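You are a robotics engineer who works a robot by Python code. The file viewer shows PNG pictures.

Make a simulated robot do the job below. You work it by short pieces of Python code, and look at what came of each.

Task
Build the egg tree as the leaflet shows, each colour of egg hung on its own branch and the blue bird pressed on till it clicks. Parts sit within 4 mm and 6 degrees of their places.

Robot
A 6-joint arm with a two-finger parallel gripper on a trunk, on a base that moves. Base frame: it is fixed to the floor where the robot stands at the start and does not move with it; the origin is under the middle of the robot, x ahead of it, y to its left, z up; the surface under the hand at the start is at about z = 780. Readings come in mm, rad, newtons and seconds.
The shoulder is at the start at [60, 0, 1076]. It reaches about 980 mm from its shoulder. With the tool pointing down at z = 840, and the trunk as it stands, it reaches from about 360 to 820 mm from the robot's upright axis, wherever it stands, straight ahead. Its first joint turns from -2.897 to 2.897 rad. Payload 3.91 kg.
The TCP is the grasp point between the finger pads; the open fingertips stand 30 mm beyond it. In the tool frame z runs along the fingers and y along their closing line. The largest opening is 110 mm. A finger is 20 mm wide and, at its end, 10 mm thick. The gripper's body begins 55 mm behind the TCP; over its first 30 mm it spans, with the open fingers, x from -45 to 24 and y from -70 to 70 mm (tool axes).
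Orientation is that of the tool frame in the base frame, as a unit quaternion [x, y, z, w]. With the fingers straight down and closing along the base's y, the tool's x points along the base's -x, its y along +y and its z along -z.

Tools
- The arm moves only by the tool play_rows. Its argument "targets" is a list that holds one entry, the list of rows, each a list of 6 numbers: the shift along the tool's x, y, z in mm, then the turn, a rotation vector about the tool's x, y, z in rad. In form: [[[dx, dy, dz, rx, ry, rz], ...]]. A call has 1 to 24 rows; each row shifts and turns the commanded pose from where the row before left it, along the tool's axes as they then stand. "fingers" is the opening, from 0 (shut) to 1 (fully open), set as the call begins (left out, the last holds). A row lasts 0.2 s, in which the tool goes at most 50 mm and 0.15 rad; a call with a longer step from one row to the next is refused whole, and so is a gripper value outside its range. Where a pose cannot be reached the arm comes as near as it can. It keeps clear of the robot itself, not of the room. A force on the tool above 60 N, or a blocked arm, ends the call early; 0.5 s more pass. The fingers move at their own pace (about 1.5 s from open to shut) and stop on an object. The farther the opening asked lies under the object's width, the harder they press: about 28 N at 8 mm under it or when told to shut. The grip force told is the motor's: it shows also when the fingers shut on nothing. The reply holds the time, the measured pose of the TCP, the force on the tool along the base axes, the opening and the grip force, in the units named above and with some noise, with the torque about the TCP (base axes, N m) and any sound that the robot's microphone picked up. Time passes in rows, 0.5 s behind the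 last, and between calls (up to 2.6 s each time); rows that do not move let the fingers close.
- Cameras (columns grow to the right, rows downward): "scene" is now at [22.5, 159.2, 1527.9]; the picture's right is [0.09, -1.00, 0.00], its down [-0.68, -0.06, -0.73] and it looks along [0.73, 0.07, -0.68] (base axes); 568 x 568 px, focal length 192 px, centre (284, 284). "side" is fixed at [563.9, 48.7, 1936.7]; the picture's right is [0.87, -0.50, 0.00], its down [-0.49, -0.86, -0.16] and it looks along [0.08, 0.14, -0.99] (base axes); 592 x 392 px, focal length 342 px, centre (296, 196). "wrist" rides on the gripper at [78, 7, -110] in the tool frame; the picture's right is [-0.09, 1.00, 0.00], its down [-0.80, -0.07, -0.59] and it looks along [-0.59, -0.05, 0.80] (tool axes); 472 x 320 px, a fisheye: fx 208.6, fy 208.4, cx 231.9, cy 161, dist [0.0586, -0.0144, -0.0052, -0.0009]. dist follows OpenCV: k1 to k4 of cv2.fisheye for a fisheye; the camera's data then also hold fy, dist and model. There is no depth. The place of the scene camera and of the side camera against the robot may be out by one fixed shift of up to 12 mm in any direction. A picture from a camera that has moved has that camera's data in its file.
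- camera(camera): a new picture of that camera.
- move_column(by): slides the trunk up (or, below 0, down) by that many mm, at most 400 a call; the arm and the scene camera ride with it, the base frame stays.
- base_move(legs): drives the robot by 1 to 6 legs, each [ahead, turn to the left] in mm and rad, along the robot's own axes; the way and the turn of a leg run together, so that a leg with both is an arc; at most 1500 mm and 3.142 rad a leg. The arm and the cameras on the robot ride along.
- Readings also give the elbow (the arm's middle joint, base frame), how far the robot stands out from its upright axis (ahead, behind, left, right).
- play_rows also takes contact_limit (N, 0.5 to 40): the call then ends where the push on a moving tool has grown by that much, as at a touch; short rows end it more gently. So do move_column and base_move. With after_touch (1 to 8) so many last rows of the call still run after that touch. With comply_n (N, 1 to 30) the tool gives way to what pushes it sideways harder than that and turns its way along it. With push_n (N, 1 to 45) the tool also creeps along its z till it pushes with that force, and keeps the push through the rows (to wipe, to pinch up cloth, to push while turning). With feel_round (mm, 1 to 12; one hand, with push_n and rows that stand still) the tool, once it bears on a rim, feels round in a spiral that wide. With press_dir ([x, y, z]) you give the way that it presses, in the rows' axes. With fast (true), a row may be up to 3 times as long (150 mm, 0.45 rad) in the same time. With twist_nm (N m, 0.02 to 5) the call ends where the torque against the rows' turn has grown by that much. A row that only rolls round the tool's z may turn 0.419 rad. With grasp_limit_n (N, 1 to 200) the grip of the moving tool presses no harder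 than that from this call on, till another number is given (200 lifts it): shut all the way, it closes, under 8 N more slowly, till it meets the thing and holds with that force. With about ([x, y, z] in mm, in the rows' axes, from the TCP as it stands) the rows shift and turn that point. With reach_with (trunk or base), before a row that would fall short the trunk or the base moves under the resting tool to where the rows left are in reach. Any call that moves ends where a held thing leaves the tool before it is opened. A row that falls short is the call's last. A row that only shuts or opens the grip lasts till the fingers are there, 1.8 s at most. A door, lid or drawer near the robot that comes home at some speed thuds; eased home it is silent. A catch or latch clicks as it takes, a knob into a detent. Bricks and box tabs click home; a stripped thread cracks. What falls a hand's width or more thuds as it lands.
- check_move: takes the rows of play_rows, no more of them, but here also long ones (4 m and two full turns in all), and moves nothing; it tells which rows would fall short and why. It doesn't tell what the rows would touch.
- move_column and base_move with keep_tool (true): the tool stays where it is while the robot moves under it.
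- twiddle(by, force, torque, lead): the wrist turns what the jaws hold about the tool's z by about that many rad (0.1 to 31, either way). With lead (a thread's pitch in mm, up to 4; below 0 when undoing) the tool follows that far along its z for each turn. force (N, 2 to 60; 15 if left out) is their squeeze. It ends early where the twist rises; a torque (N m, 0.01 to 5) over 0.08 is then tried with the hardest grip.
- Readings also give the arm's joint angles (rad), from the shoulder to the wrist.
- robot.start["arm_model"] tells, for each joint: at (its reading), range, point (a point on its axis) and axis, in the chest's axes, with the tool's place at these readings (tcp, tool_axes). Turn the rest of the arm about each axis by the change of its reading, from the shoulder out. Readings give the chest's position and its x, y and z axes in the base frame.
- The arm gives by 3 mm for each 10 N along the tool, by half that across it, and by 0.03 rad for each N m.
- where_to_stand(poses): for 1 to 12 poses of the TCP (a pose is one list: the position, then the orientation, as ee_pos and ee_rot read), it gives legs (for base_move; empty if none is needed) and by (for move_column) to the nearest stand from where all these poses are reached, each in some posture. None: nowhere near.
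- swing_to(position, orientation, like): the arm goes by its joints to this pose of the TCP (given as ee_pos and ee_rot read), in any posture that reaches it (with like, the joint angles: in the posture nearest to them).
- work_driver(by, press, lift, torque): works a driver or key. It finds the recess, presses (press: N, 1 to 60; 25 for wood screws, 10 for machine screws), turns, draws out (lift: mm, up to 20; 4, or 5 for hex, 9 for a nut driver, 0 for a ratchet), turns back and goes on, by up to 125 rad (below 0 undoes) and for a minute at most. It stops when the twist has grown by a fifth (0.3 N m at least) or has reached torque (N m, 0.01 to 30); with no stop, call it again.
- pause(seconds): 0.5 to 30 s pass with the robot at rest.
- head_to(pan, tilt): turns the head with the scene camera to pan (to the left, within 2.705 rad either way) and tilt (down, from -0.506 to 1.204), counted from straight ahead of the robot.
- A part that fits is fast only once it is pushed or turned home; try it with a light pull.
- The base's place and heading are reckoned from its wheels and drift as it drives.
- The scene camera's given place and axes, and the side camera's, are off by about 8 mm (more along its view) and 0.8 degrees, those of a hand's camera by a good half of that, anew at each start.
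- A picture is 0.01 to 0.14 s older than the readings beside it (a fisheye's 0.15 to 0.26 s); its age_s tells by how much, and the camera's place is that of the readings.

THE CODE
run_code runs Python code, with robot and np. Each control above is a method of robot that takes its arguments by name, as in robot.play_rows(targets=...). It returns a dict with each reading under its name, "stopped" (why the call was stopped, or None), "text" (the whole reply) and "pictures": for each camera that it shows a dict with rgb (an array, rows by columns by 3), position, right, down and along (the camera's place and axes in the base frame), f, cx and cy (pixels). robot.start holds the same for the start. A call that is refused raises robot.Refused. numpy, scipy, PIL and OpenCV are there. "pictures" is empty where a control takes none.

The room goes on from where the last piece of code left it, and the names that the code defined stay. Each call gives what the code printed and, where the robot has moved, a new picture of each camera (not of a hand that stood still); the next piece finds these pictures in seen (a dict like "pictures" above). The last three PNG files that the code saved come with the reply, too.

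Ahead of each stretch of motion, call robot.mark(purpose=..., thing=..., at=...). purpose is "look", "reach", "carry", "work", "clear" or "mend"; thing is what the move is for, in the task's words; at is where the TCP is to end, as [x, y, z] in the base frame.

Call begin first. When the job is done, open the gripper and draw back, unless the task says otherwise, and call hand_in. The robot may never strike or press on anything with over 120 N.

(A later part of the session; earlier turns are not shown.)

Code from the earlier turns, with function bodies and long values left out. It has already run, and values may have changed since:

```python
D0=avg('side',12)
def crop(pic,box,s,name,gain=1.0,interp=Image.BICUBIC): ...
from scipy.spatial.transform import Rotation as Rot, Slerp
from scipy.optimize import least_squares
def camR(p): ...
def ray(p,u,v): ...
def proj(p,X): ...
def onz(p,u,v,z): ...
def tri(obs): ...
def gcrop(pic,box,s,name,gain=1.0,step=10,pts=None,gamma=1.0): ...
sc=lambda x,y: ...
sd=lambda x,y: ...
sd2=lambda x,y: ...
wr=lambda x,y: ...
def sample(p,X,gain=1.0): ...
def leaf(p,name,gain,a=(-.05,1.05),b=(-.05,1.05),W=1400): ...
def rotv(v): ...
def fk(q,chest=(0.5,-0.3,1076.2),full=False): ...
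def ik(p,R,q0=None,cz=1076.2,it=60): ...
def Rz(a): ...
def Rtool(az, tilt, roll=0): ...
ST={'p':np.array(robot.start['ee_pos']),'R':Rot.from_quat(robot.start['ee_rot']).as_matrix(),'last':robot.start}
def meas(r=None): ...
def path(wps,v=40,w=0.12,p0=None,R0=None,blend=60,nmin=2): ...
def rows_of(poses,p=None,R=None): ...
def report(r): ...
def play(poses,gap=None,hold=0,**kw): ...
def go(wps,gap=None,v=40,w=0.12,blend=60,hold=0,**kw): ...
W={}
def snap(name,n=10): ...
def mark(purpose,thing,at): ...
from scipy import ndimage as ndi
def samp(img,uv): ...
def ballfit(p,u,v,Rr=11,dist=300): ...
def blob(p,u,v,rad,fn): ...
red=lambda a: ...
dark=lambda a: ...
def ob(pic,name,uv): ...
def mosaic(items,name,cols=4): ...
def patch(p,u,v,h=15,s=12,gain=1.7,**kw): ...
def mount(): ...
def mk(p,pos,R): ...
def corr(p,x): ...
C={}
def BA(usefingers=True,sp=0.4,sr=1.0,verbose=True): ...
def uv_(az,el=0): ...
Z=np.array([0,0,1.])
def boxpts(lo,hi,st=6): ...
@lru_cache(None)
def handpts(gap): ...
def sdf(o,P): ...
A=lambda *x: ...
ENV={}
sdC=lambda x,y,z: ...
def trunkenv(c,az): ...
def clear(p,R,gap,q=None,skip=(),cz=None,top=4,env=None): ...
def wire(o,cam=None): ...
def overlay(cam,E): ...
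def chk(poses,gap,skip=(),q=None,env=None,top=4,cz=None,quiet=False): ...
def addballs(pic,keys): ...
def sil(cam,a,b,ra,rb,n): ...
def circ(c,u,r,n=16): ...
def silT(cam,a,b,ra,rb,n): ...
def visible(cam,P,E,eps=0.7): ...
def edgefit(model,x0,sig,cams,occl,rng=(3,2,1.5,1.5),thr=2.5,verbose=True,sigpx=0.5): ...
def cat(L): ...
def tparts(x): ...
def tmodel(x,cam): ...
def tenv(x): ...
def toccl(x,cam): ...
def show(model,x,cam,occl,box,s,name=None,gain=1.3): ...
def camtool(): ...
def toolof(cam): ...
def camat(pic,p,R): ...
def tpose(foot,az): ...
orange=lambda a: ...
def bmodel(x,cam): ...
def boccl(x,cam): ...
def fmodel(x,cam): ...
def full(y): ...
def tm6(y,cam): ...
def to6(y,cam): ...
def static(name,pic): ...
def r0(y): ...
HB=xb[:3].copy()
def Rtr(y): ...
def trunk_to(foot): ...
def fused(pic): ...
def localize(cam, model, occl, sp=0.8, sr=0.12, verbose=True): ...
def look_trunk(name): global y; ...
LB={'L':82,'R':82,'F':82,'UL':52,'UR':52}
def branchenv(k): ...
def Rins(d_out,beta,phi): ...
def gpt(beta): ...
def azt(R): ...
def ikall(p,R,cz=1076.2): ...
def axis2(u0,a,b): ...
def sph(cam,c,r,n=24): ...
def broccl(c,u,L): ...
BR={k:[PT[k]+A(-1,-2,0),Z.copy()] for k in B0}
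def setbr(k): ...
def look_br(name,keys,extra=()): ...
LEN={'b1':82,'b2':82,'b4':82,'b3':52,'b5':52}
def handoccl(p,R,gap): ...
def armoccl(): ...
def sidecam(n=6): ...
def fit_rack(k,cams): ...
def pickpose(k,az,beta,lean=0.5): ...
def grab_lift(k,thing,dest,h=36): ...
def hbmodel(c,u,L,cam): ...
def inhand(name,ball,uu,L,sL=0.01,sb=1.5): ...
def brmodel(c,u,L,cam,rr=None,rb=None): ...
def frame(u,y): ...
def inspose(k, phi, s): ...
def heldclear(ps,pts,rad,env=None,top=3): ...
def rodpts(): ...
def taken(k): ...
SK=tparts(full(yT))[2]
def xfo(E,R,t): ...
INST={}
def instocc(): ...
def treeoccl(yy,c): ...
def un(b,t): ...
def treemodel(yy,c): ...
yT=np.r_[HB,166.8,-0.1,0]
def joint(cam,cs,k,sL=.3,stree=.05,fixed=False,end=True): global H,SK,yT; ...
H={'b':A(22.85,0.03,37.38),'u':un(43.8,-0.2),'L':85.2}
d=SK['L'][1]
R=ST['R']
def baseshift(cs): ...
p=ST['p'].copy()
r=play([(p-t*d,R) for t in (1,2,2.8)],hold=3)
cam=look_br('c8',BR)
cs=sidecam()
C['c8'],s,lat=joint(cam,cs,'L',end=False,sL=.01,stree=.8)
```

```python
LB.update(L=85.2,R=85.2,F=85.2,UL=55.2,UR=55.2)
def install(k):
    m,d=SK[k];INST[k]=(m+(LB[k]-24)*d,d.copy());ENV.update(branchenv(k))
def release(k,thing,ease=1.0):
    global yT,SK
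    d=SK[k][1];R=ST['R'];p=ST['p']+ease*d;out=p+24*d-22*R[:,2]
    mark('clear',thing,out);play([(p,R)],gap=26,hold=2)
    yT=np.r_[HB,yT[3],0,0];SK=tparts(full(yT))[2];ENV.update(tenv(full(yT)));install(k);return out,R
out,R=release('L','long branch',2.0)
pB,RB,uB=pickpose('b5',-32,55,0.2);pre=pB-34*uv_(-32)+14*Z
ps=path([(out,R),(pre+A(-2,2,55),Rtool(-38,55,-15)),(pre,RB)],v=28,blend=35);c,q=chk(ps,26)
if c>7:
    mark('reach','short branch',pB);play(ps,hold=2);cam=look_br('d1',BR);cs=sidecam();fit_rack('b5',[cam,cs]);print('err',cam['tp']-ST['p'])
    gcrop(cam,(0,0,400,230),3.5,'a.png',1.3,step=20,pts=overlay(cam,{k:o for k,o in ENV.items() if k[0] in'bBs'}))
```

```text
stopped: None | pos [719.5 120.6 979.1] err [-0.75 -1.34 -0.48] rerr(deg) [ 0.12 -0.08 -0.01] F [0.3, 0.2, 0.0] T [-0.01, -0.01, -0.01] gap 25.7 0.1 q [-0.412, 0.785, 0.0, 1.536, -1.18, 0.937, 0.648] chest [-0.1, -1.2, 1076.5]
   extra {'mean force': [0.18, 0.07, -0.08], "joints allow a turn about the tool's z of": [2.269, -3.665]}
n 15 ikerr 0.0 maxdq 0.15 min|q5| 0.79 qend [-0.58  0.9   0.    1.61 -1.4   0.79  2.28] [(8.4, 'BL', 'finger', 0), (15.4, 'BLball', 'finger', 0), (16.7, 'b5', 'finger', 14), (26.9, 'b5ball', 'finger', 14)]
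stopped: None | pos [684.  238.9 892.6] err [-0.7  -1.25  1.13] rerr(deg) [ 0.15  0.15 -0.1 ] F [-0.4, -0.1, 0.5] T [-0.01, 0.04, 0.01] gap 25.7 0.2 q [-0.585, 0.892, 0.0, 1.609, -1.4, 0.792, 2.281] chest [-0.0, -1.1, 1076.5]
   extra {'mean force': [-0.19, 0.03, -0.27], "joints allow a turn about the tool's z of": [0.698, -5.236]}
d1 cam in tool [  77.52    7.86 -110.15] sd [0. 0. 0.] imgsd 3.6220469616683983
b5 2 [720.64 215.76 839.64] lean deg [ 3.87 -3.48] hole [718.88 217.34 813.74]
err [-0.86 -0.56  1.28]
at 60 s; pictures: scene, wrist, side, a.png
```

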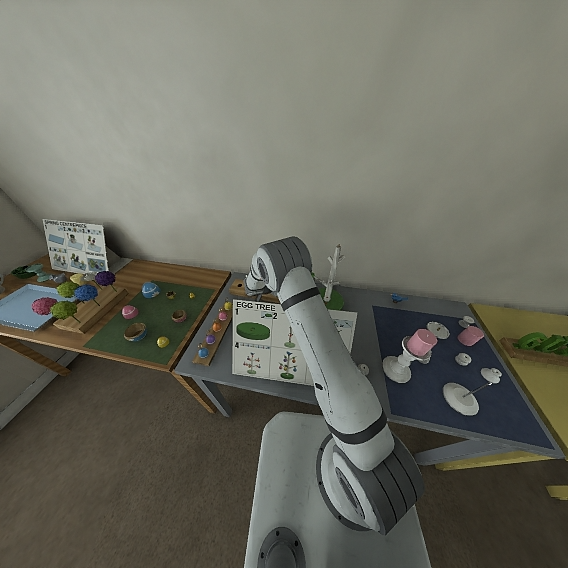

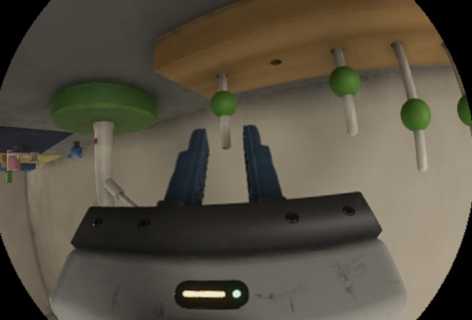

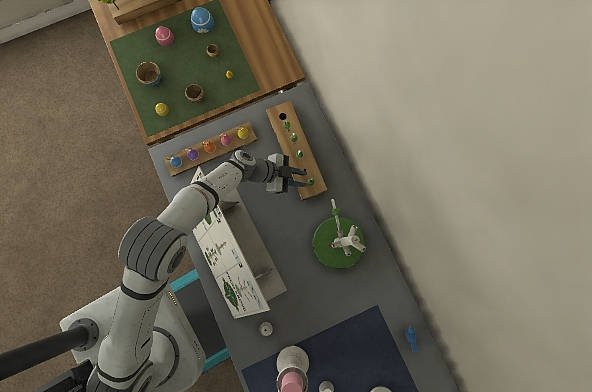

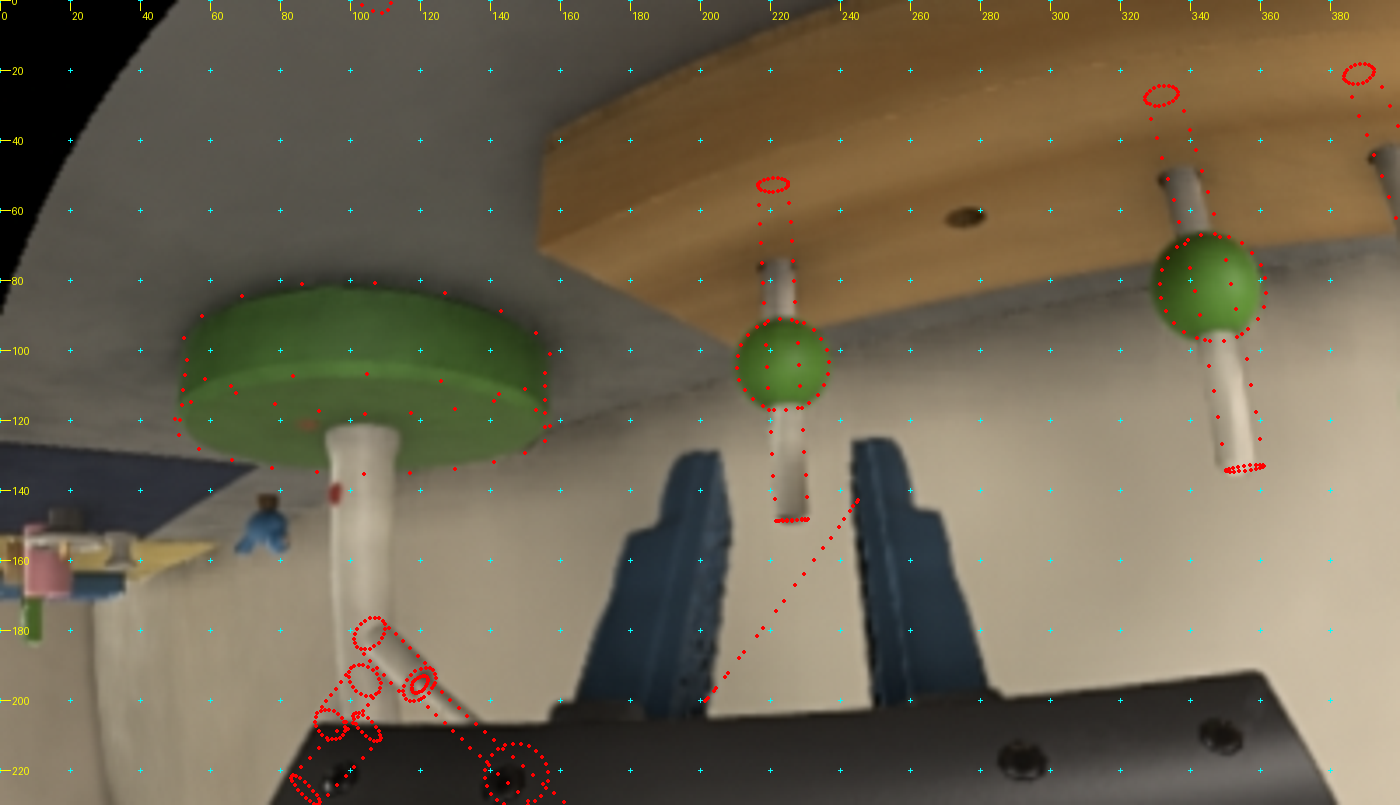

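```python
def grab_lift(k,thing,dest,u,h=38):
    p,R=ST['p'].copy(),ST['R']
    r=play([(p,R)],gap=0,hold=1)
    mark('carry',thing,dest)
    return play([(p+d*u,R) for d in np.linspace(0,h,9)[1:]],contact_limit=6)
def pick(k,az,beta,thing,sock,phi,tag,err):
    global H
    pB,RB,uB=pickpose(k,az,beta,0.2)
    ps=path([(pB-err,RB)],v=16);c,q=chk(ps,26,skip=(k,k+'ball'));assert c>6
    play(ps,gap=22,hold=2);cam=look_br(tag+'2',BR);u0=BR[k][1].copy();fit_rack(k,[cam,sidecam()]);c,u=BR[k];T=lambda X:cam['tR'].T@(X-cam['tp'])
    hole=T(c-(LEN[k]-16)*u);print('ball in tool',T(c),gpt(beta),'hole',hole)
    assert abs(hole[1])<3.5 and abs(T(c)[0]-23)<3.5
    if abs(hole[1])>0.8: ST['p0']=ST['p']+ST['R'][:,1]*hole[1];play([(ST['p0'],ST['R'])])
    m,d=SK[sock];dest=m+(LB[sock]-24)*d-Rins(d,beta,phi)@gpt(beta)
    r=grab_lift(k,thing,dest,uB);assert not r['stopped']
    snap(tag+'3');H=inhand(tag+'3',T(c),cam['tR'].T@(u+u0)/2,LB[sock],0.3,1.0);taken(k)
def carry(wps,sock,phi,tag,s0=8,v=30):
    global cam,cs,s,lat
    p10,RI=inspose(sock,phi,s0);ps=path(wps+[(p10,RI)],v=v,blend=45)
    c,q=chk(ps,8);h=heldclear(ps[1:],*rodpts());print(h)
    assert c>14 and h[0][0]>5
    r=play(ps,hold=2);assert not r['stopped'];cam=look_br(tag+'4',BR);cs=sidecam();C[tag+'4'],s,lat=joint(cam,cs,sock)
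pick('b5',-32,55,'short branch','UL',65,'d',A(-0.6,-0.9,0.2))
pw,RI=inspose('UL',65,32)
carry([(ST['p']+A(0,0,50),ST['R']),(pw+A(-8,35,0),Rot.from_matrix([RI,ST['R']]).mean([.85,.15]).as_matrix()),(inspose('UL',65,22)[0],RI)],'UL',65,'d')
```

```text
n 4 ikerr 0.0 maxdq 0.02 min|q5| 0.76 qend [-0.53  0.95  0.    1.54 -1.41  0.76  2.24] [(34.2, 'b3', 'body', 3), (36.0, 'leaflet', 'fore', 0), (37.0, 'rack', 'finger', 3), (51.9, 'strut0', 'fore', 0)]
stopped: None | pos [713.6 222.  875.6] err [-0.22  0.3  -1.47] rerr(deg) [ 0.21  0.15 -0.1 ] F [0.0, 0.6, 1.0] T [0.0, -0.01, 0.0] gap 21.6 0.0 q [-0.529, 0.946, 0.0, 1.539, -1.405, 0.754, 2.238] chest [-0.0, -1.1, 1076.5]
   extra {'mean force': [0.37, -0.62, -0.18], "joints allow a turn about the tool's z of": [0.698, -5.236]}
d2 cam in tool [  75.84    5.92 -110.95] sd [0. 0. 0.] imgsd 3.6777149400237232
b5 1 [721.1  216.88 840.45] lean deg [ 3.82 -3.01] hole [719.36 218.25 814.55]
ball in tool [21.51  0.07 30.53] [23.   0.  31.1] hole [50.81  0.22 51.44]
stopped: None | pos [713.9 222.2 876. ] err [ 0.08  0.5  -1.07] rerr(deg) [ 0.06  0.19 -0.05] F [-0.4, -0.2, -0.4] T [-0.01, -0.02, -0.01] gap 6.8 27.7 q [-0.529, 0.946, 0.0, 1.538, -1.403, 0.754, 2.236] chest [-0.0, -1.0, 1076.5]
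   extra {'mean force': [0.33, 0.12, 0.33], "joints allow a turn about the tool's z of": [0.698, -5.236]}
stopped: None | pos [715.9 219.3 915.3] err [-0.74 -0.49  0.38] rerr(deg) [ 0.11  0.18 -0.15] F [0.1, -0.5, -0.2] T [0.0, 0.01, 0.01] gap 6.8 28.2 q [-0.524, 0.876, 0.0, 1.546, -1.344, 0.763, 2.149] chest [-0.1, -1.1, 1076.5]
   extra {"joints allow a turn about the tool's z of": [0.873, -5.061]}
d3 cam in tool [  76.73    7.   -110.11] sd [0. 0. 0.] imgsd 4.004715003610607
fit [21.62  0.15 29.83 58.24  0.44 55.33] 
 sd [0.3  0.1  0.77 1.21 0.2  0.36] n [63] med px 0.125
n 13 ikerr 0.0 maxdq 0.21 min|q5| 0.76 qend [-0.36  0.86  0.    1.04 -0.99  1.32  0.55] [(54.4, 'BL', 'finger', 4), (57.9, 'wall', 'finger', 10), (69.1, 'b3', 'body', 0), (71.8, 'b2', 'body', 0)]
[(7.0, 'sUL', 11), (18.7, 'BL', 5), (32.1, 'trunk2', 11)]
stopped: None | pos [ 778.1   88.2 1109.4] err [ 1.52 -0.81  1.47] rerr(deg) [ 0.05 -0.07 -0.29] F [-0.4, 0.1, 0.3] T [0.0, 0.01, -0.02] gap 6.8 27.8 q [-0.354, 0.859, 0.0, 1.03, -0.99, 1.328, 0.546] chest [0.2, -1.0, 1076.5]
   extra {'mean force': [-0.22, 0.01, -0.65], "joints allow a turn about the tool's z of": [2.443, -3.491]}
d4 cam in tool [  78.19    7.52 -110.01] sd [0. 0. 0.] imgsd 2.8205235128989496
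dtool [ 0.36 -0.57 -0.04 -0.04  0.07  0.07] inhand [21.39  0.19 30.4  58.12  1.69 55.35] tree [700.27  -0.25 813.08 166.12   0.04  -0.16]
end s 9.24 lateral h,v [-0.54 -0.88] angle h,v [0.73 1.11] tool err [ 1.26 -1.06  1.39]
at 67 s; pictures: scene, wrist, side, a.png
```

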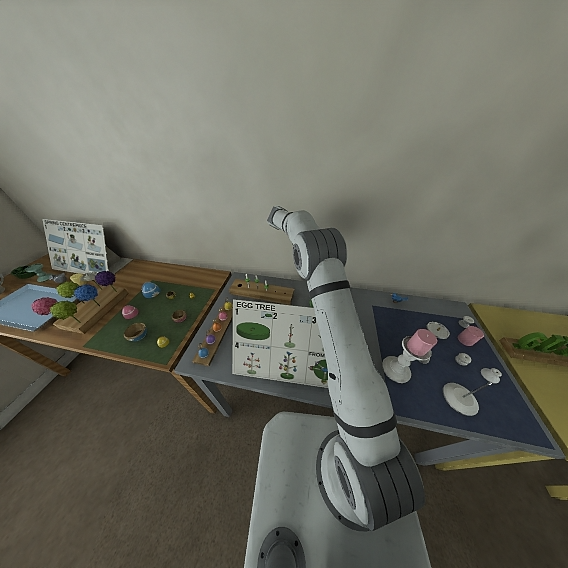

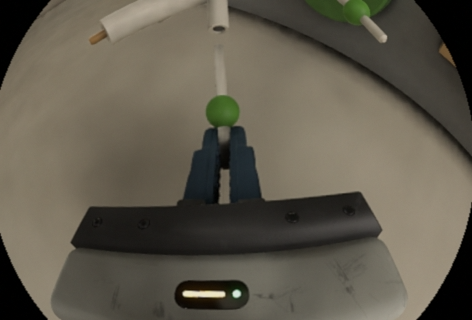

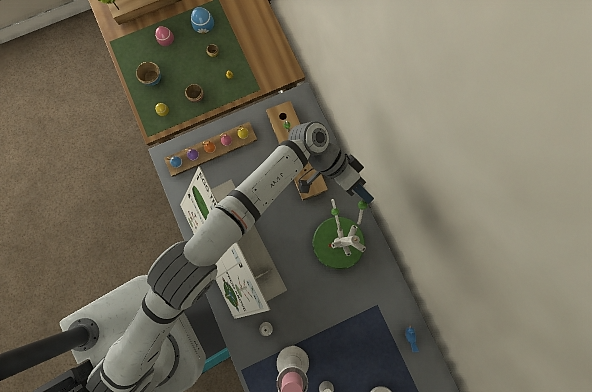

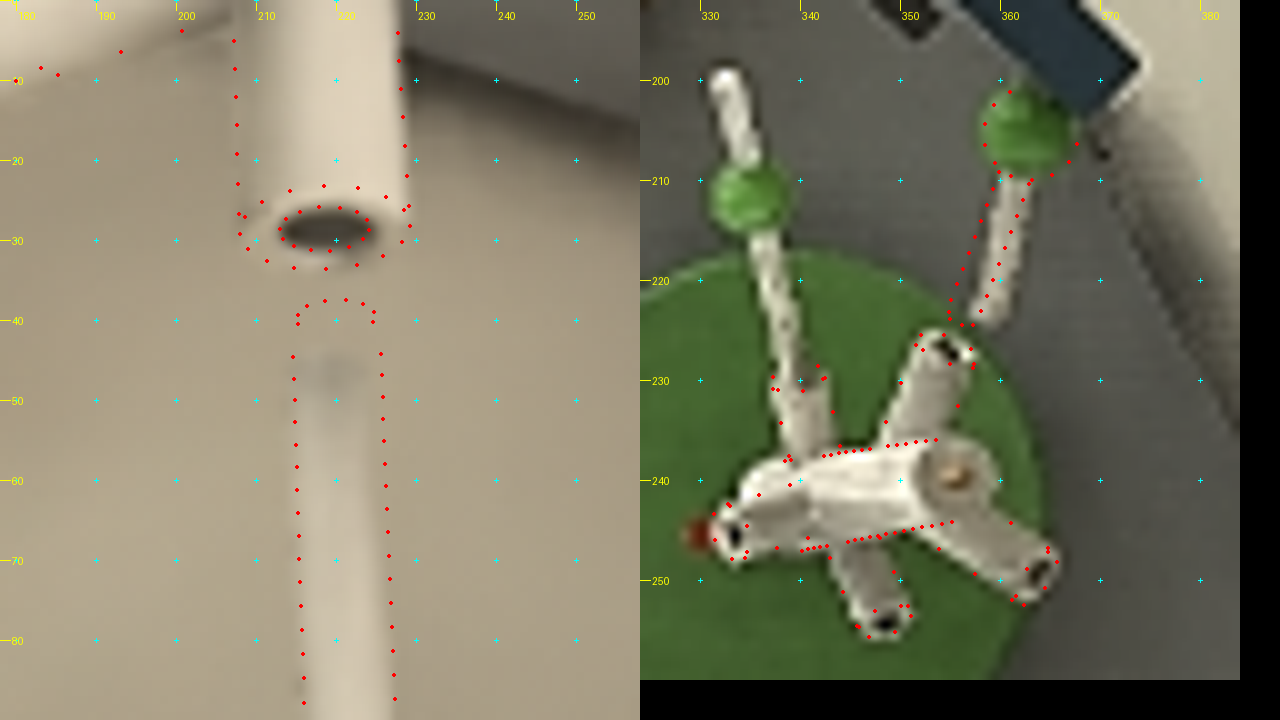

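```python
H={'b':A(21.6,0.1,30.0),'u':un(51,0),'L':55.2};yT=np.r_[HB,167.2,0,0]
C['d4'],s,lat=joint(cam,cs,'UL',sL=2);C['d4'],s,lat=joint(cam,cs,'UL',sL=2)
def stretch(p,box,s):
    a=p['rgb'][box[1]:box[3],box[0]:box[2]];lo,hi=np.percentile(a,2),np.percentile(a,99.5);return gcrop({'rgb':(p['rgb']-lo)*255/(hi-lo)},box,s,None)
mosaic([stretch(W[n],(195,15,250,165),6) for n in('d2','d3','d4')],'b.png',3)
```

```text
dtool [-0.5   0.37 -0.01 -0.03  0.11  0.83] inhand [21.38  0.21 30.29 50.28  0.2  53.63] tree [700.27  -0.25 813.08 166.77   0.06  -0.1 ]
end s 11.74 lateral h,v [-7.49 -2.73] angle h,v [8.48 3.2 ] tool err [ 0.39 -0.12  1.42]
dtool [-0.44  0.3   0.16 -0.04  0.07  0.63] inhand [21.37  0.22 30.32 50.06  0.37 53.69] tree [700.27  -0.25 813.08 166.53   0.06  -0.13]
end s 11.85 lateral h,v [-7.41 -2.9 ] angle h,v [8.64 3.43] tool err [ 0.45 -0.19  1.59]
at 67 s; pictures: a.png, b.png
```

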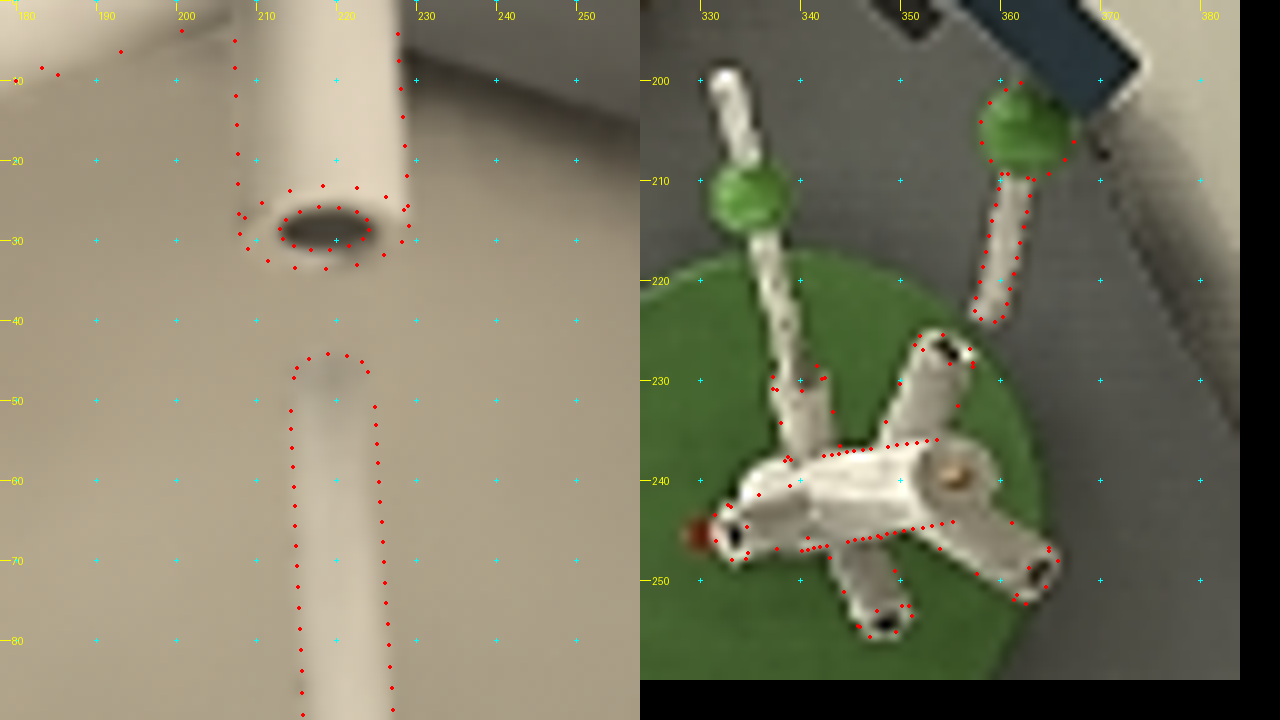

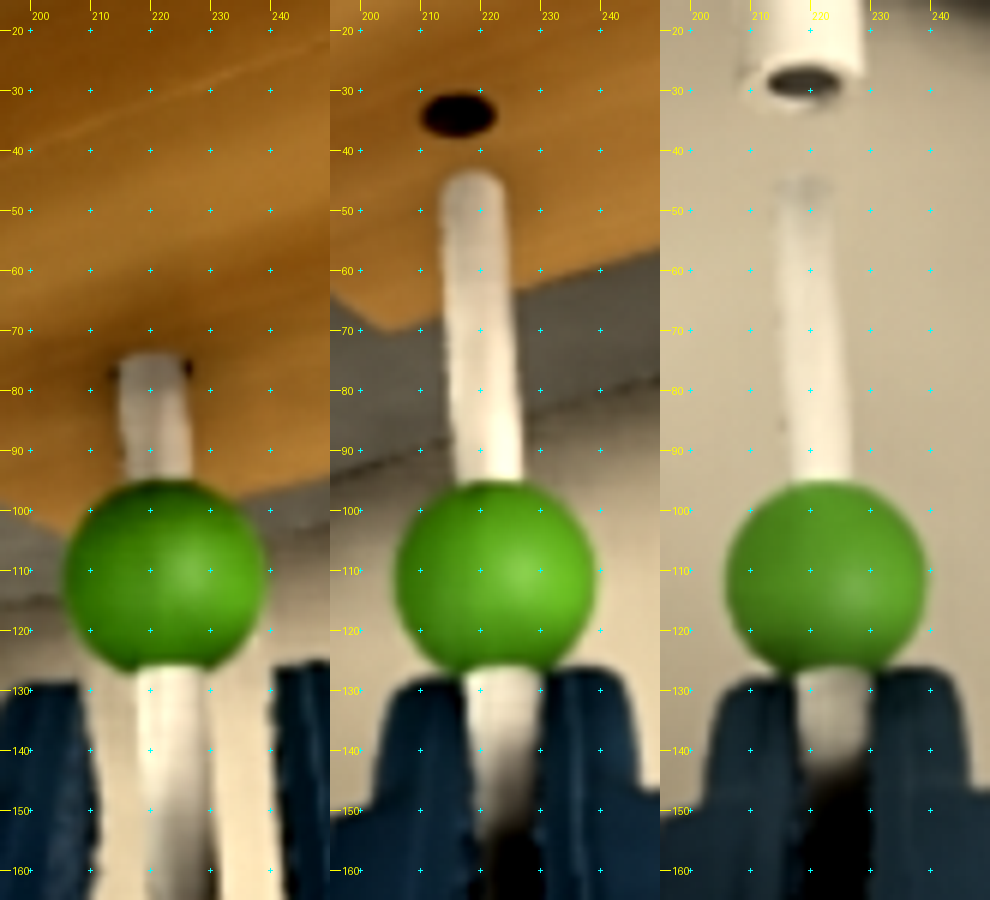

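```python
def align(sock,phi,s1,tag,end=True):
    global cam,cs,s,lat
    c0=C[tag[0]];pt,Rt=inspose(sock,phi,s1);dR=Rt@c0['tR'].T
    ps=path([(pt-(c0['tp']-ST['p']),dR@ST['R'])],v=6,w=.06)
    r=play(ps,hold=2,contact_limit=3);assert not r['stopped'];cam=look_br(tag[1],BR);cs=sidecam();C[tag[1]],s,lat=joint(cam,cs,sock,end=end)
H['L']=54.3
mark('work','short branch into the upper left socket',inspose('UL',65,-24)[0])
align('UL',65,6,('d4','d5'))
```

```text
stopped: None | pos [ 778.1   83.2 1104.8] err [-1.87 -0.91  0.37] rerr(deg) [-0.22 -0.07 -0.06] F [-1.2, -0.6, 0.5] T [-0.01, 0.01, 0.0] gap 6.8 27.9 q [-0.34, 0.972, 0.0, 0.806, -0.909, 1.525, 0.45] chest [0.2, -1.0, 1076.5]
   extra {'mean force': [0.18, -0.28, -0.01], "joints allow a turn about the tool's z of": [2.443, -3.316]}
d5 cam in tool [  76.63    6.52 -110.57] sd [0. 0. 0.] imgsd 3.650675184880406
dtool [ 0.16  0.47  0.19  0.03 -0.08 -0.02] inhand [21.38  0.19 30.34 49.98  0.02 54.23] tree [700.27  -0.26 813.08 167.5    0.08  -0.22]
end s 4.95 lateral h,v [0.59 0.65] angle h,v [-0.79 -0.42] tool err [-1.57  0.    1.24]
at 69 s; pictures: scene, wrist, side, a.png
```

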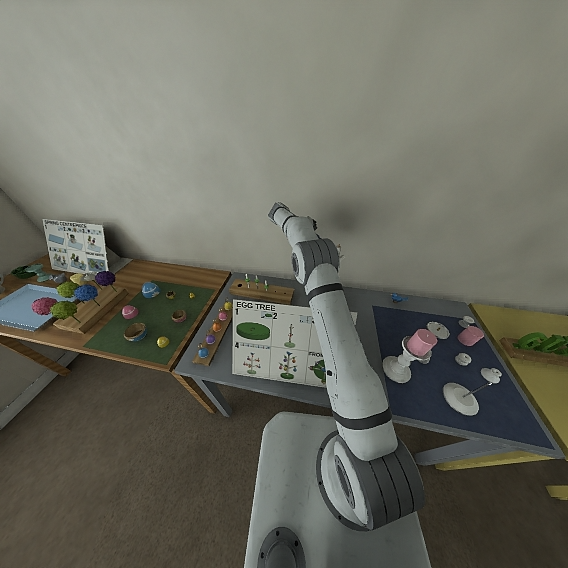

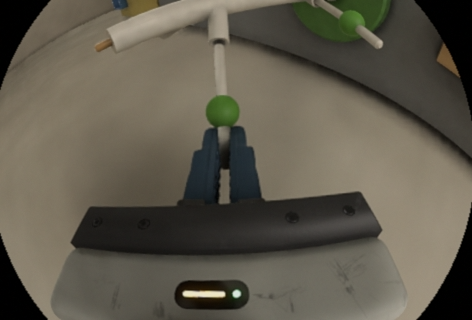

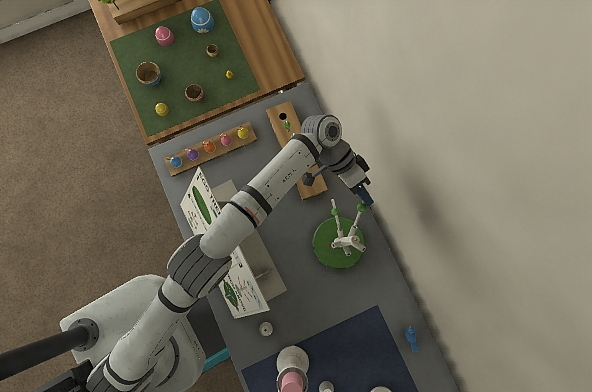

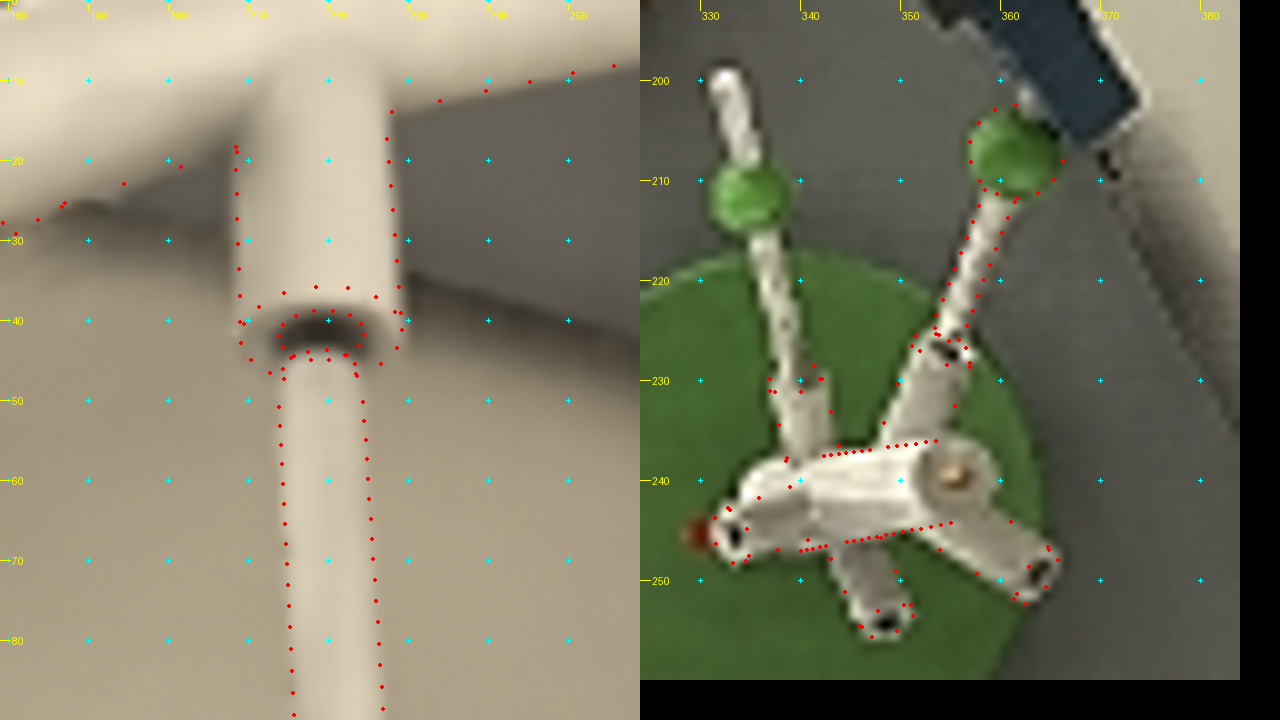

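```python
def insert(sock,tag):
    global cam,cs,s,lat
    d=SK[sock][1];p=ST['p']-lat;R=ST['R'];y0=yT.copy()
    r=play([(p-t*d,R) for t in np.r_[np.linspace(0,s-1,4)[1:],s+A(0.2,1.5,3,5,7)]],contact_limit=2.2,hold=1);ST['R']=R
    cam=look_br(tag+'6',BR);cs=sidecam();C[tag+'6'],s,lat=joint(cam,cs,sock,end=False,sL=.01)
    assert not r['stopped'] and s<-4.5 and np.abs(yT-y0)[4:].max()<0.8 and np.linalg.norm(r['wrist_force'])<2
    p=ST['p']-0.5*lat
    r=play([(p-t*d,R) for t in np.r_[np.linspace(0,s+21,6)[1:],s+A(22.5,23.5,24.5,25.3,26)]],contact_limit=2.5,hold=2);ST['R']=R
    cam=look_br(tag+'7',BR);cs=sidecam();C[tag+'7'],s,lat=joint(cam,cs,sock,end=False,sL=.01);print('base shift',baseshift(cs))
insert('UL','d')
```

```text
stopped: stopped in row 7: the force on the tool changed by as much as was asked; the commanded pose now lies on the row's line, as far along as the tool got | pos [ 775.3   80.3 1100.1] err [2.06 3.29 2.59] rerr(deg) [-0.11 -0.17  0.  ] F [0.5, -0.3, -0.8] T [0.02, 0.02, -0.02] gap 6.8 28.4 q [-0.337, 0.958, 0.0, 0.848, -0.913, 1.506, 0.469] chest [-0.1, -1.1, 1076.5]
   extra {"joints allow a turn about the tool's z of": [2.443, -3.316], 'stopped in row 7': "the force on the tool changed by as much as was asked; the commanded pose now lies on the row's line, as far along as the tool got"}
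d6 cam in tool [  76.84    5.94 -110.41] sd [0. 0. 0.] imgsd 3.6290718548078806
dtool [-0.33 -0.07  0.54  0.03  0.04 -0.01] inhand [21.27  0.13 30.52 50.05 -0.25 54.23] tree [700.27  -0.27 813.08 167.13   0.01  -0.1 ]
end s -2.21 lateral h,v [0.41 0.49] angle h,v [-0.46 -0.57] tool err [-0.45 -0.05  1.37]
Traceback (most recent call last):
  File "code43", line 11, in <module>
    insert('UL','d')
    ~~~~~~^^^^^^^^^^
  File "code43", line 7, in insert
    assert not r['stopped'] and s<-4.5 and np.abs(yT-y0)[4:].max()<0.8 and np.linalg.norm(r['wrist_force'])<2
           ^^^^^^^^^^^^^^^^^^^^^^^^^^^^^^^^^^^^^^^^^^^^^^^^^^^^^^^^^^^^^^^^^^^^^^^^^^^^^^^^^^^^^^^^^^^^^^^^^^
AssertionError
at 71 s; pictures: scene, wrist, side, a.png
```

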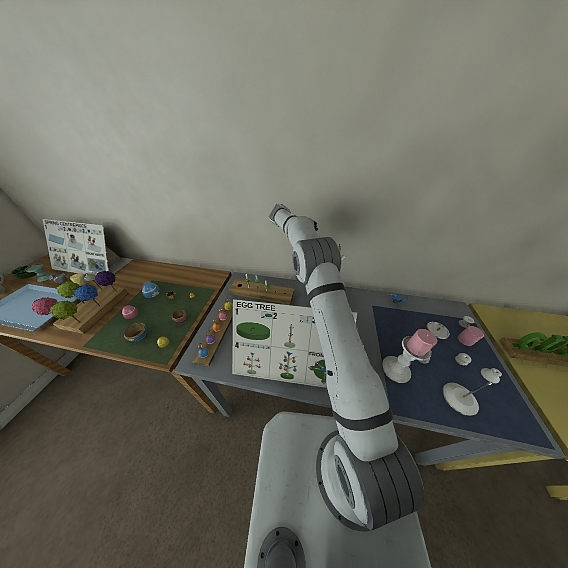

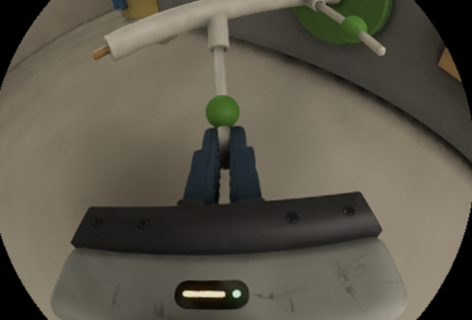

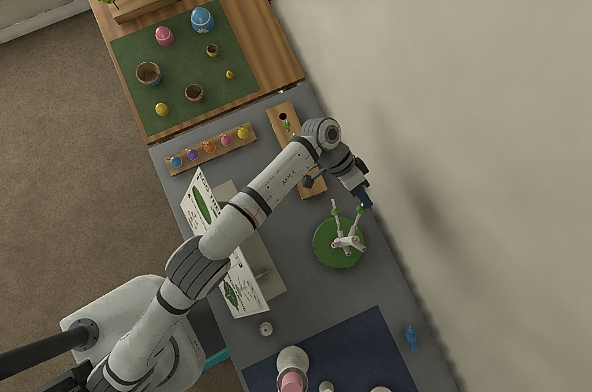

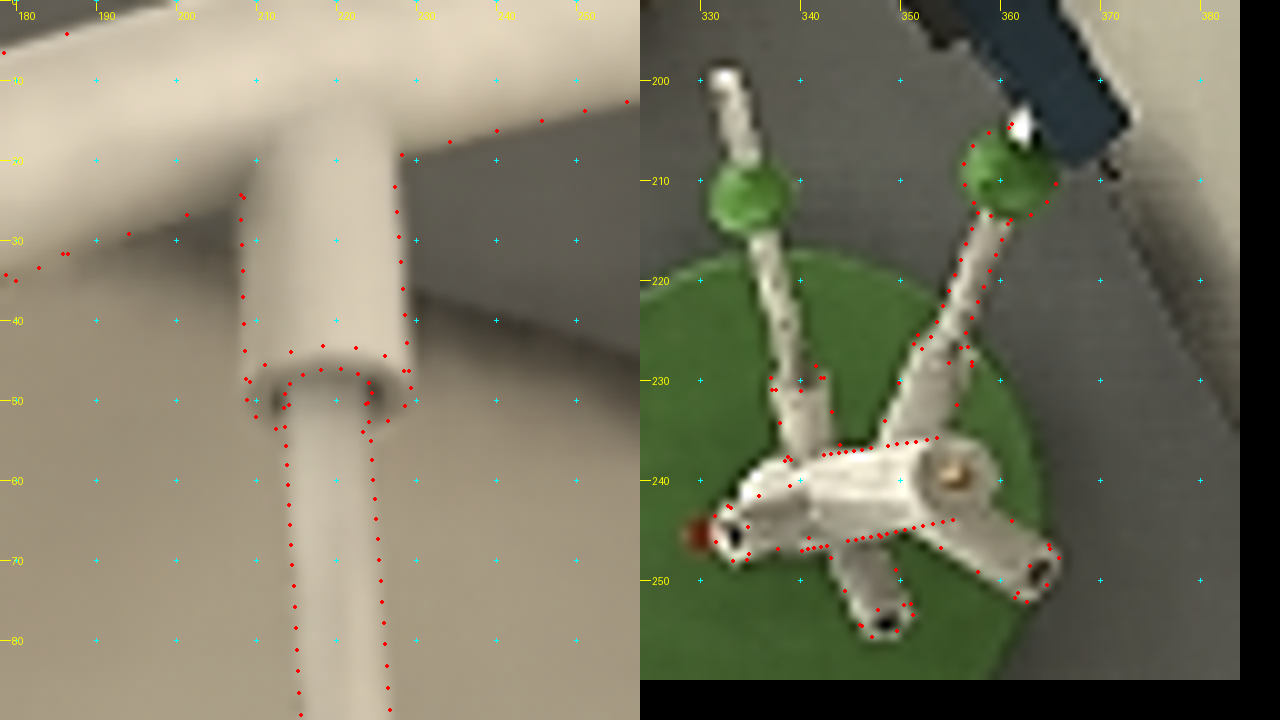

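```python
def insert(sock,tag,stage=0):
    global cam,cs,s,lat
    d=SK[sock][1];R=ST['R'];y0=yT.copy()
    if stage<=1:
        p=ST['p']-lat*(1 if stage==0 else .5)
        ts=np.r_[np.linspace(0,s-1,4)[1:],s+A(0.2,1.5,3,5,7.5,10)] if stage==0 else np.arange(1.5,s+12,1.5)
        r=play([(p-t*d,R) for t in ts],contact_limit=3,hold=1);ST['R']=R
        cam=look_br(tag+'6',BR);cs=sidecam();C[tag+'6'],s,lat=joint(cam,cs,sock,end=False,sL=.01)
        assert not r['stopped'] and s<-7 and np.abs(yT-y0)[4:].max()<1.0 and np.linalg.norm(r['wrist_force'])<2.2
    p=ST['p']-0.5*lat
    r=play([(p-t*d,R) for t in np.r_[np.linspace(0,s+21,5)[1:],s+A(22.5,23.5,24.5,25.3,26)]],contact_limit=3,hold=3);ST['R']=R
    cam=look_br(tag+'7',BR);cs=sidecam();C[tag+'7'],s,lat=joint(cam,cs,sock,end=False,sL=.01);print('base shift',baseshift(cs))
insert('UL','d',1)
```

```text
stopped: None | pos [ 770.    77.2 1097.2] err [0.07 2.13 2.09] rerr(deg) [0.12 0.14 0.13] F [-0.7, 0.0, -0.1] T [-0.02, -0.01, -0.02] gap 6.8 27.9 q [-0.335, 0.932, 0.0, 0.908, -0.909, 1.48, 0.492] chest [-0.0, -1.1, 1076.5]
   extra {"joints allow a turn about the tool's z of": [2.443, -3.491]}
d6 cam in tool [  78.01    6.38 -107.62] sd [0. 0. 0.] imgsd 3.617728221529928
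dtool [-0.27  0.68 -1.09  0.03 -0.02 -0.03] inhand [21.27  0.16 30.51 49.68 -0.06 54.23] tree [700.27  -0.26 813.09 167.2   -0.44  -0.17]
end s -11.21 lateral h,v [-0.02 -0.7 ] angle h,v [-0.51  0.05] tool err [-0.5   1.89  0.82]
stopped: stopped in row 10: the force on the tool changed by as much as was asked; the commanded pose now lies on the row's line, as far along as the tool got | pos [ 761.3   67.  1089.8] err [0.73 0.54 2.25] rerr(deg) [0.02 0.04 0.17] F [-0.2, -0.4, 1.4] T [-0.03, 0.07, -0.01] gap 6.8 28.0 q [-0.326, 0.901, 0.0, 0.986, -0.915, 1.447, 0.525] chest [-0.1, -1.1, 1076.5]
   extra {"joints allow a turn about the tool's z of": [2.443, -3.491], 'stopped in row 10': "the force on the tool changed by as much as was asked; the commanded pose now lies on the row's line, as far along as the tool got"}
d7 cam in tool [  76.49    6.88 -111.27] sd [0. 0. 0.] imgsd 4.419986069210075
dtool [-0.42  1.21  0.06  0.03  0.12 -0.02] inhand [21.18  0.12 30.88 49.59  0.04 54.23] tree [700.27  -0.27 813.09 166.85   0.05  -0.51]
end s -22.21 lateral h,v [ 0.04 -0.52] angle h,v [-0.08 -0.45] tool err [-0.34  1.92  0.9 ]
base shift [-0.23  0.2   0.  ]
at 75 s; pictures: scene, wrist, side, a.png
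```

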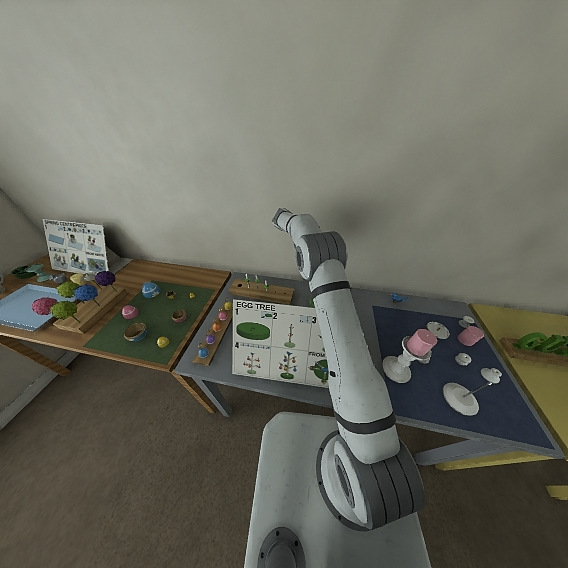

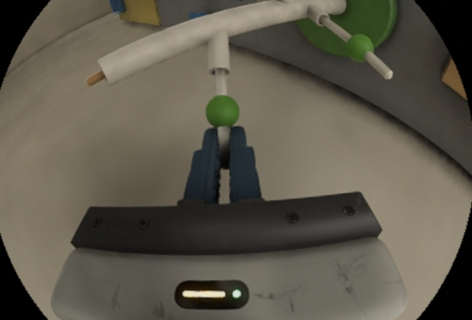

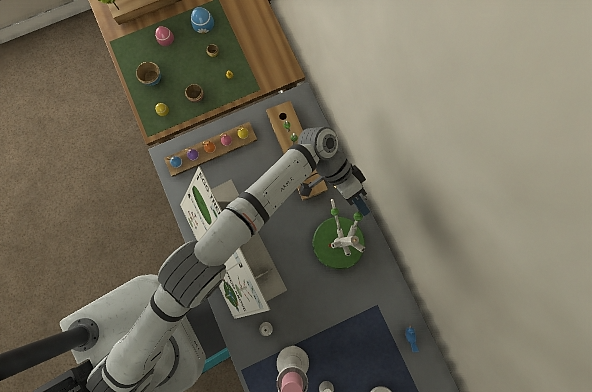

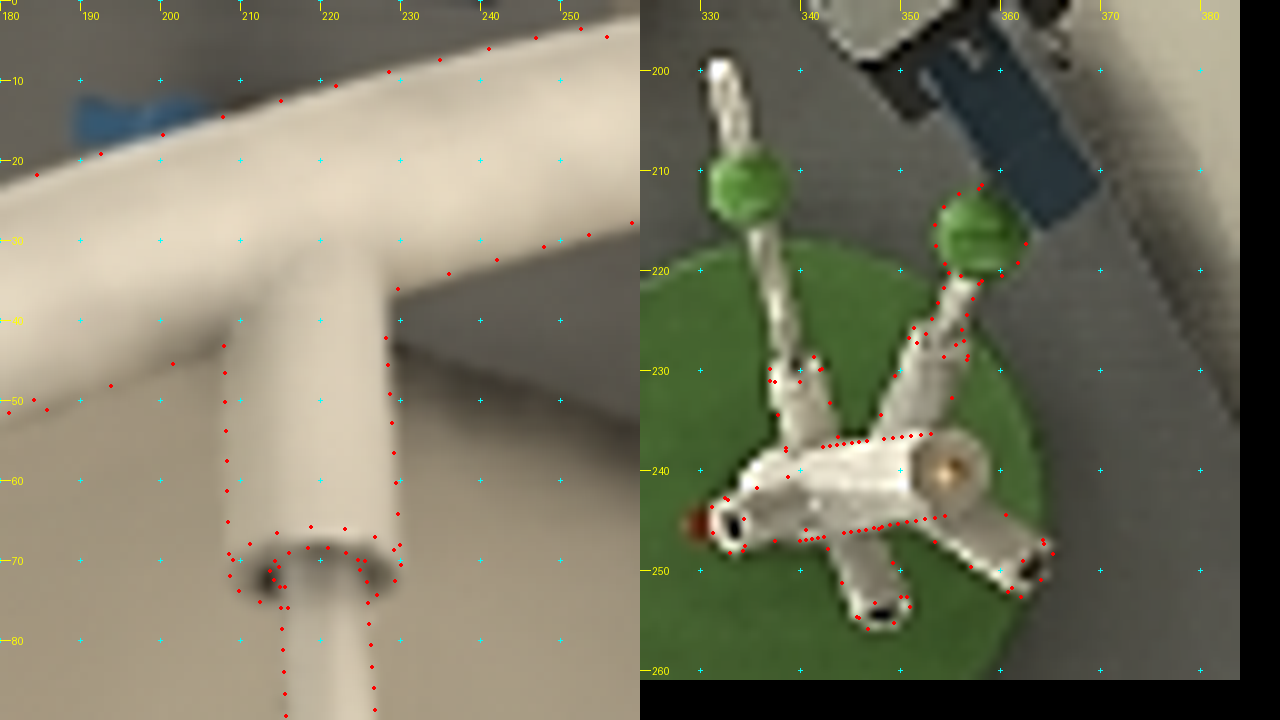

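```python
def inhand(name,ball,uu,L,sL=0.3,sb=1.5):
    cam=camat(W[name],np.zeros(3),np.eye(3));b0=np.degrees(np.arctan2(-uu[0],-uu[2]))
    uv,_,n=ballfit(cam,*proj(cam,ball*[1,0,1]),11.5,155);o,dd=ray(cam,*uv);ball=o+dd*((ball-o)@dd)
    bs=np.arange(b0-10,b0+10,.2);E=[]
    for b in bs:
        u=un(b,0);e=ball-L*u+3.2*A(np.cos(np.radians(b)),0,-np.sin(np.radians(b)));q=proj(cam,e);E.append(sum(samp(cam['rgb'][...,2],(q+[k,.7])[None])[0]-samp(cam['rgb'][...,2],(q+[k,-.7])[None])[0] for k in(-1,0,1)))
    b1=bs[np.argmax(E)];print('pitch prior',round(b0,1),'by end',round(b1,1),round(max(E)))
    x=edgefit(lambda x,c:hbmodel(x[:3],un(x[3],x[4]),x[5],c),np.r_[ball,b1,0,L],[1,1,1,sb,1,sL],[cam],lambda x,c:broccl(x[:3],un(x[3],x[4]),x[5]),rng=(2,1.5,1.5))
    return {'b':x[:3],'u':un(x[3],x[4]),'L':x[5]}
LB.update(UL=54.7,UR=54.7)
inhand('d3',A(21.5,0,30.5),un(55,0),54.7);inhand('c3',A(22.8,0,37.5),un(45,0),85.2)
out,R=release('UL','short branch',1.0)
pB,RB,uB=pickpose('b2',62,45,0.2);pre=pB-34*uv_(62)+14*Z
ps=path([(out,R),(A(735,230,1060),Rtool(5,15)),(pre+A(0,-8,30),Rtool(58,38)),(pre,RB)],v=32,w=.14,blend=45);c,q=chk(ps,26)
if c>7:
    mark('reach','long branch',pB);play(ps,hold=2);cam=look_br('e1',BR);cs=sidecam();fit_rack('b2',[cam,C['c1'],cs]);print('err',cam['tp']-ST['p'])
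    gcrop(cam,(100,0,340,200),5,'a.png',1.3,step=20,pts=overlay(cam,{k:o for k,o in ENV.items() if k[0] in'b' and k!='base'}))
```

```text
pitch prior 55.0 by end 59.8 92
fit [21.51  0.12 30.14 59.84  0.56 54.77] 
 sd [0.26 0.1  0.67 0.93 0.21 0.29] n [64] med px 0.13
pitch prior 45.0 by end 43.2 117
fit [22.87  0.11 37.37 43.31 -0.16 85.18] 
 sd [0.28 0.09 0.69 0.4  0.11 0.3 ] n [72] med px 0.135
stopped: None | pos [ 762.4   67.7 1091. ] err [0.48 0.13 0.66] rerr(deg) [ 0.03 -0.01  0.06] F [0.4, 0.8, -0.6] T [-0.01, -0.01, 0.03] gap 25.6 0.0 q [-0.328, 0.906, 0.0, 0.976, -0.915, 1.452, 0.52] chest [-0.0, -1.1, 1076.5]
   extra {'mean force': [-0.07, -0.51, 0.03], "joints allow a turn about the tool's z of": [2.443, -3.491]}
n 18 ikerr 0.0 maxdq 0.31 min|q5| 0.5 qend [-0.32  0.88  0.    1.45  1.27  0.54 -1.82] [(8.5, 'BUL', 'finger', 0), (12.2, 'BULball', 'finger', 0), (16.9, 'b2', 'finger', 17), (23.4, 'b3', 'finger', 17)]
stopped: None | pos [723.3 326.9 926.7] err [ 0.56  0.88 -0.64] rerr(deg) [-0.24  0.12 -0.03] F [0.1, 1.2, -0.1] T [0.0, -0.02, 0.0] gap 25.6 0.0 q [-0.323, 0.885, 0.0, 1.447, 1.255, 0.536, -1.801] chest [0.1, -1.1, 1076.5]
   extra {'mean force': [-0.01, -0.09, -0.23], "joints allow a turn about the tool's z of": [4.712, -1.222]}
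e1 cam in tool [  77.25    5.66 -109.57] sd [0. 0. 0.] imgsd 3.7765583021022233
b2 3 [744.59 366.98 868.74] lean deg [-0.09  0.13] hole [744.67 366.85 812.74]
err [ 1.1   0.37 -0.62]
at 80 s; pictures: scene, wrist, side, a.png
```

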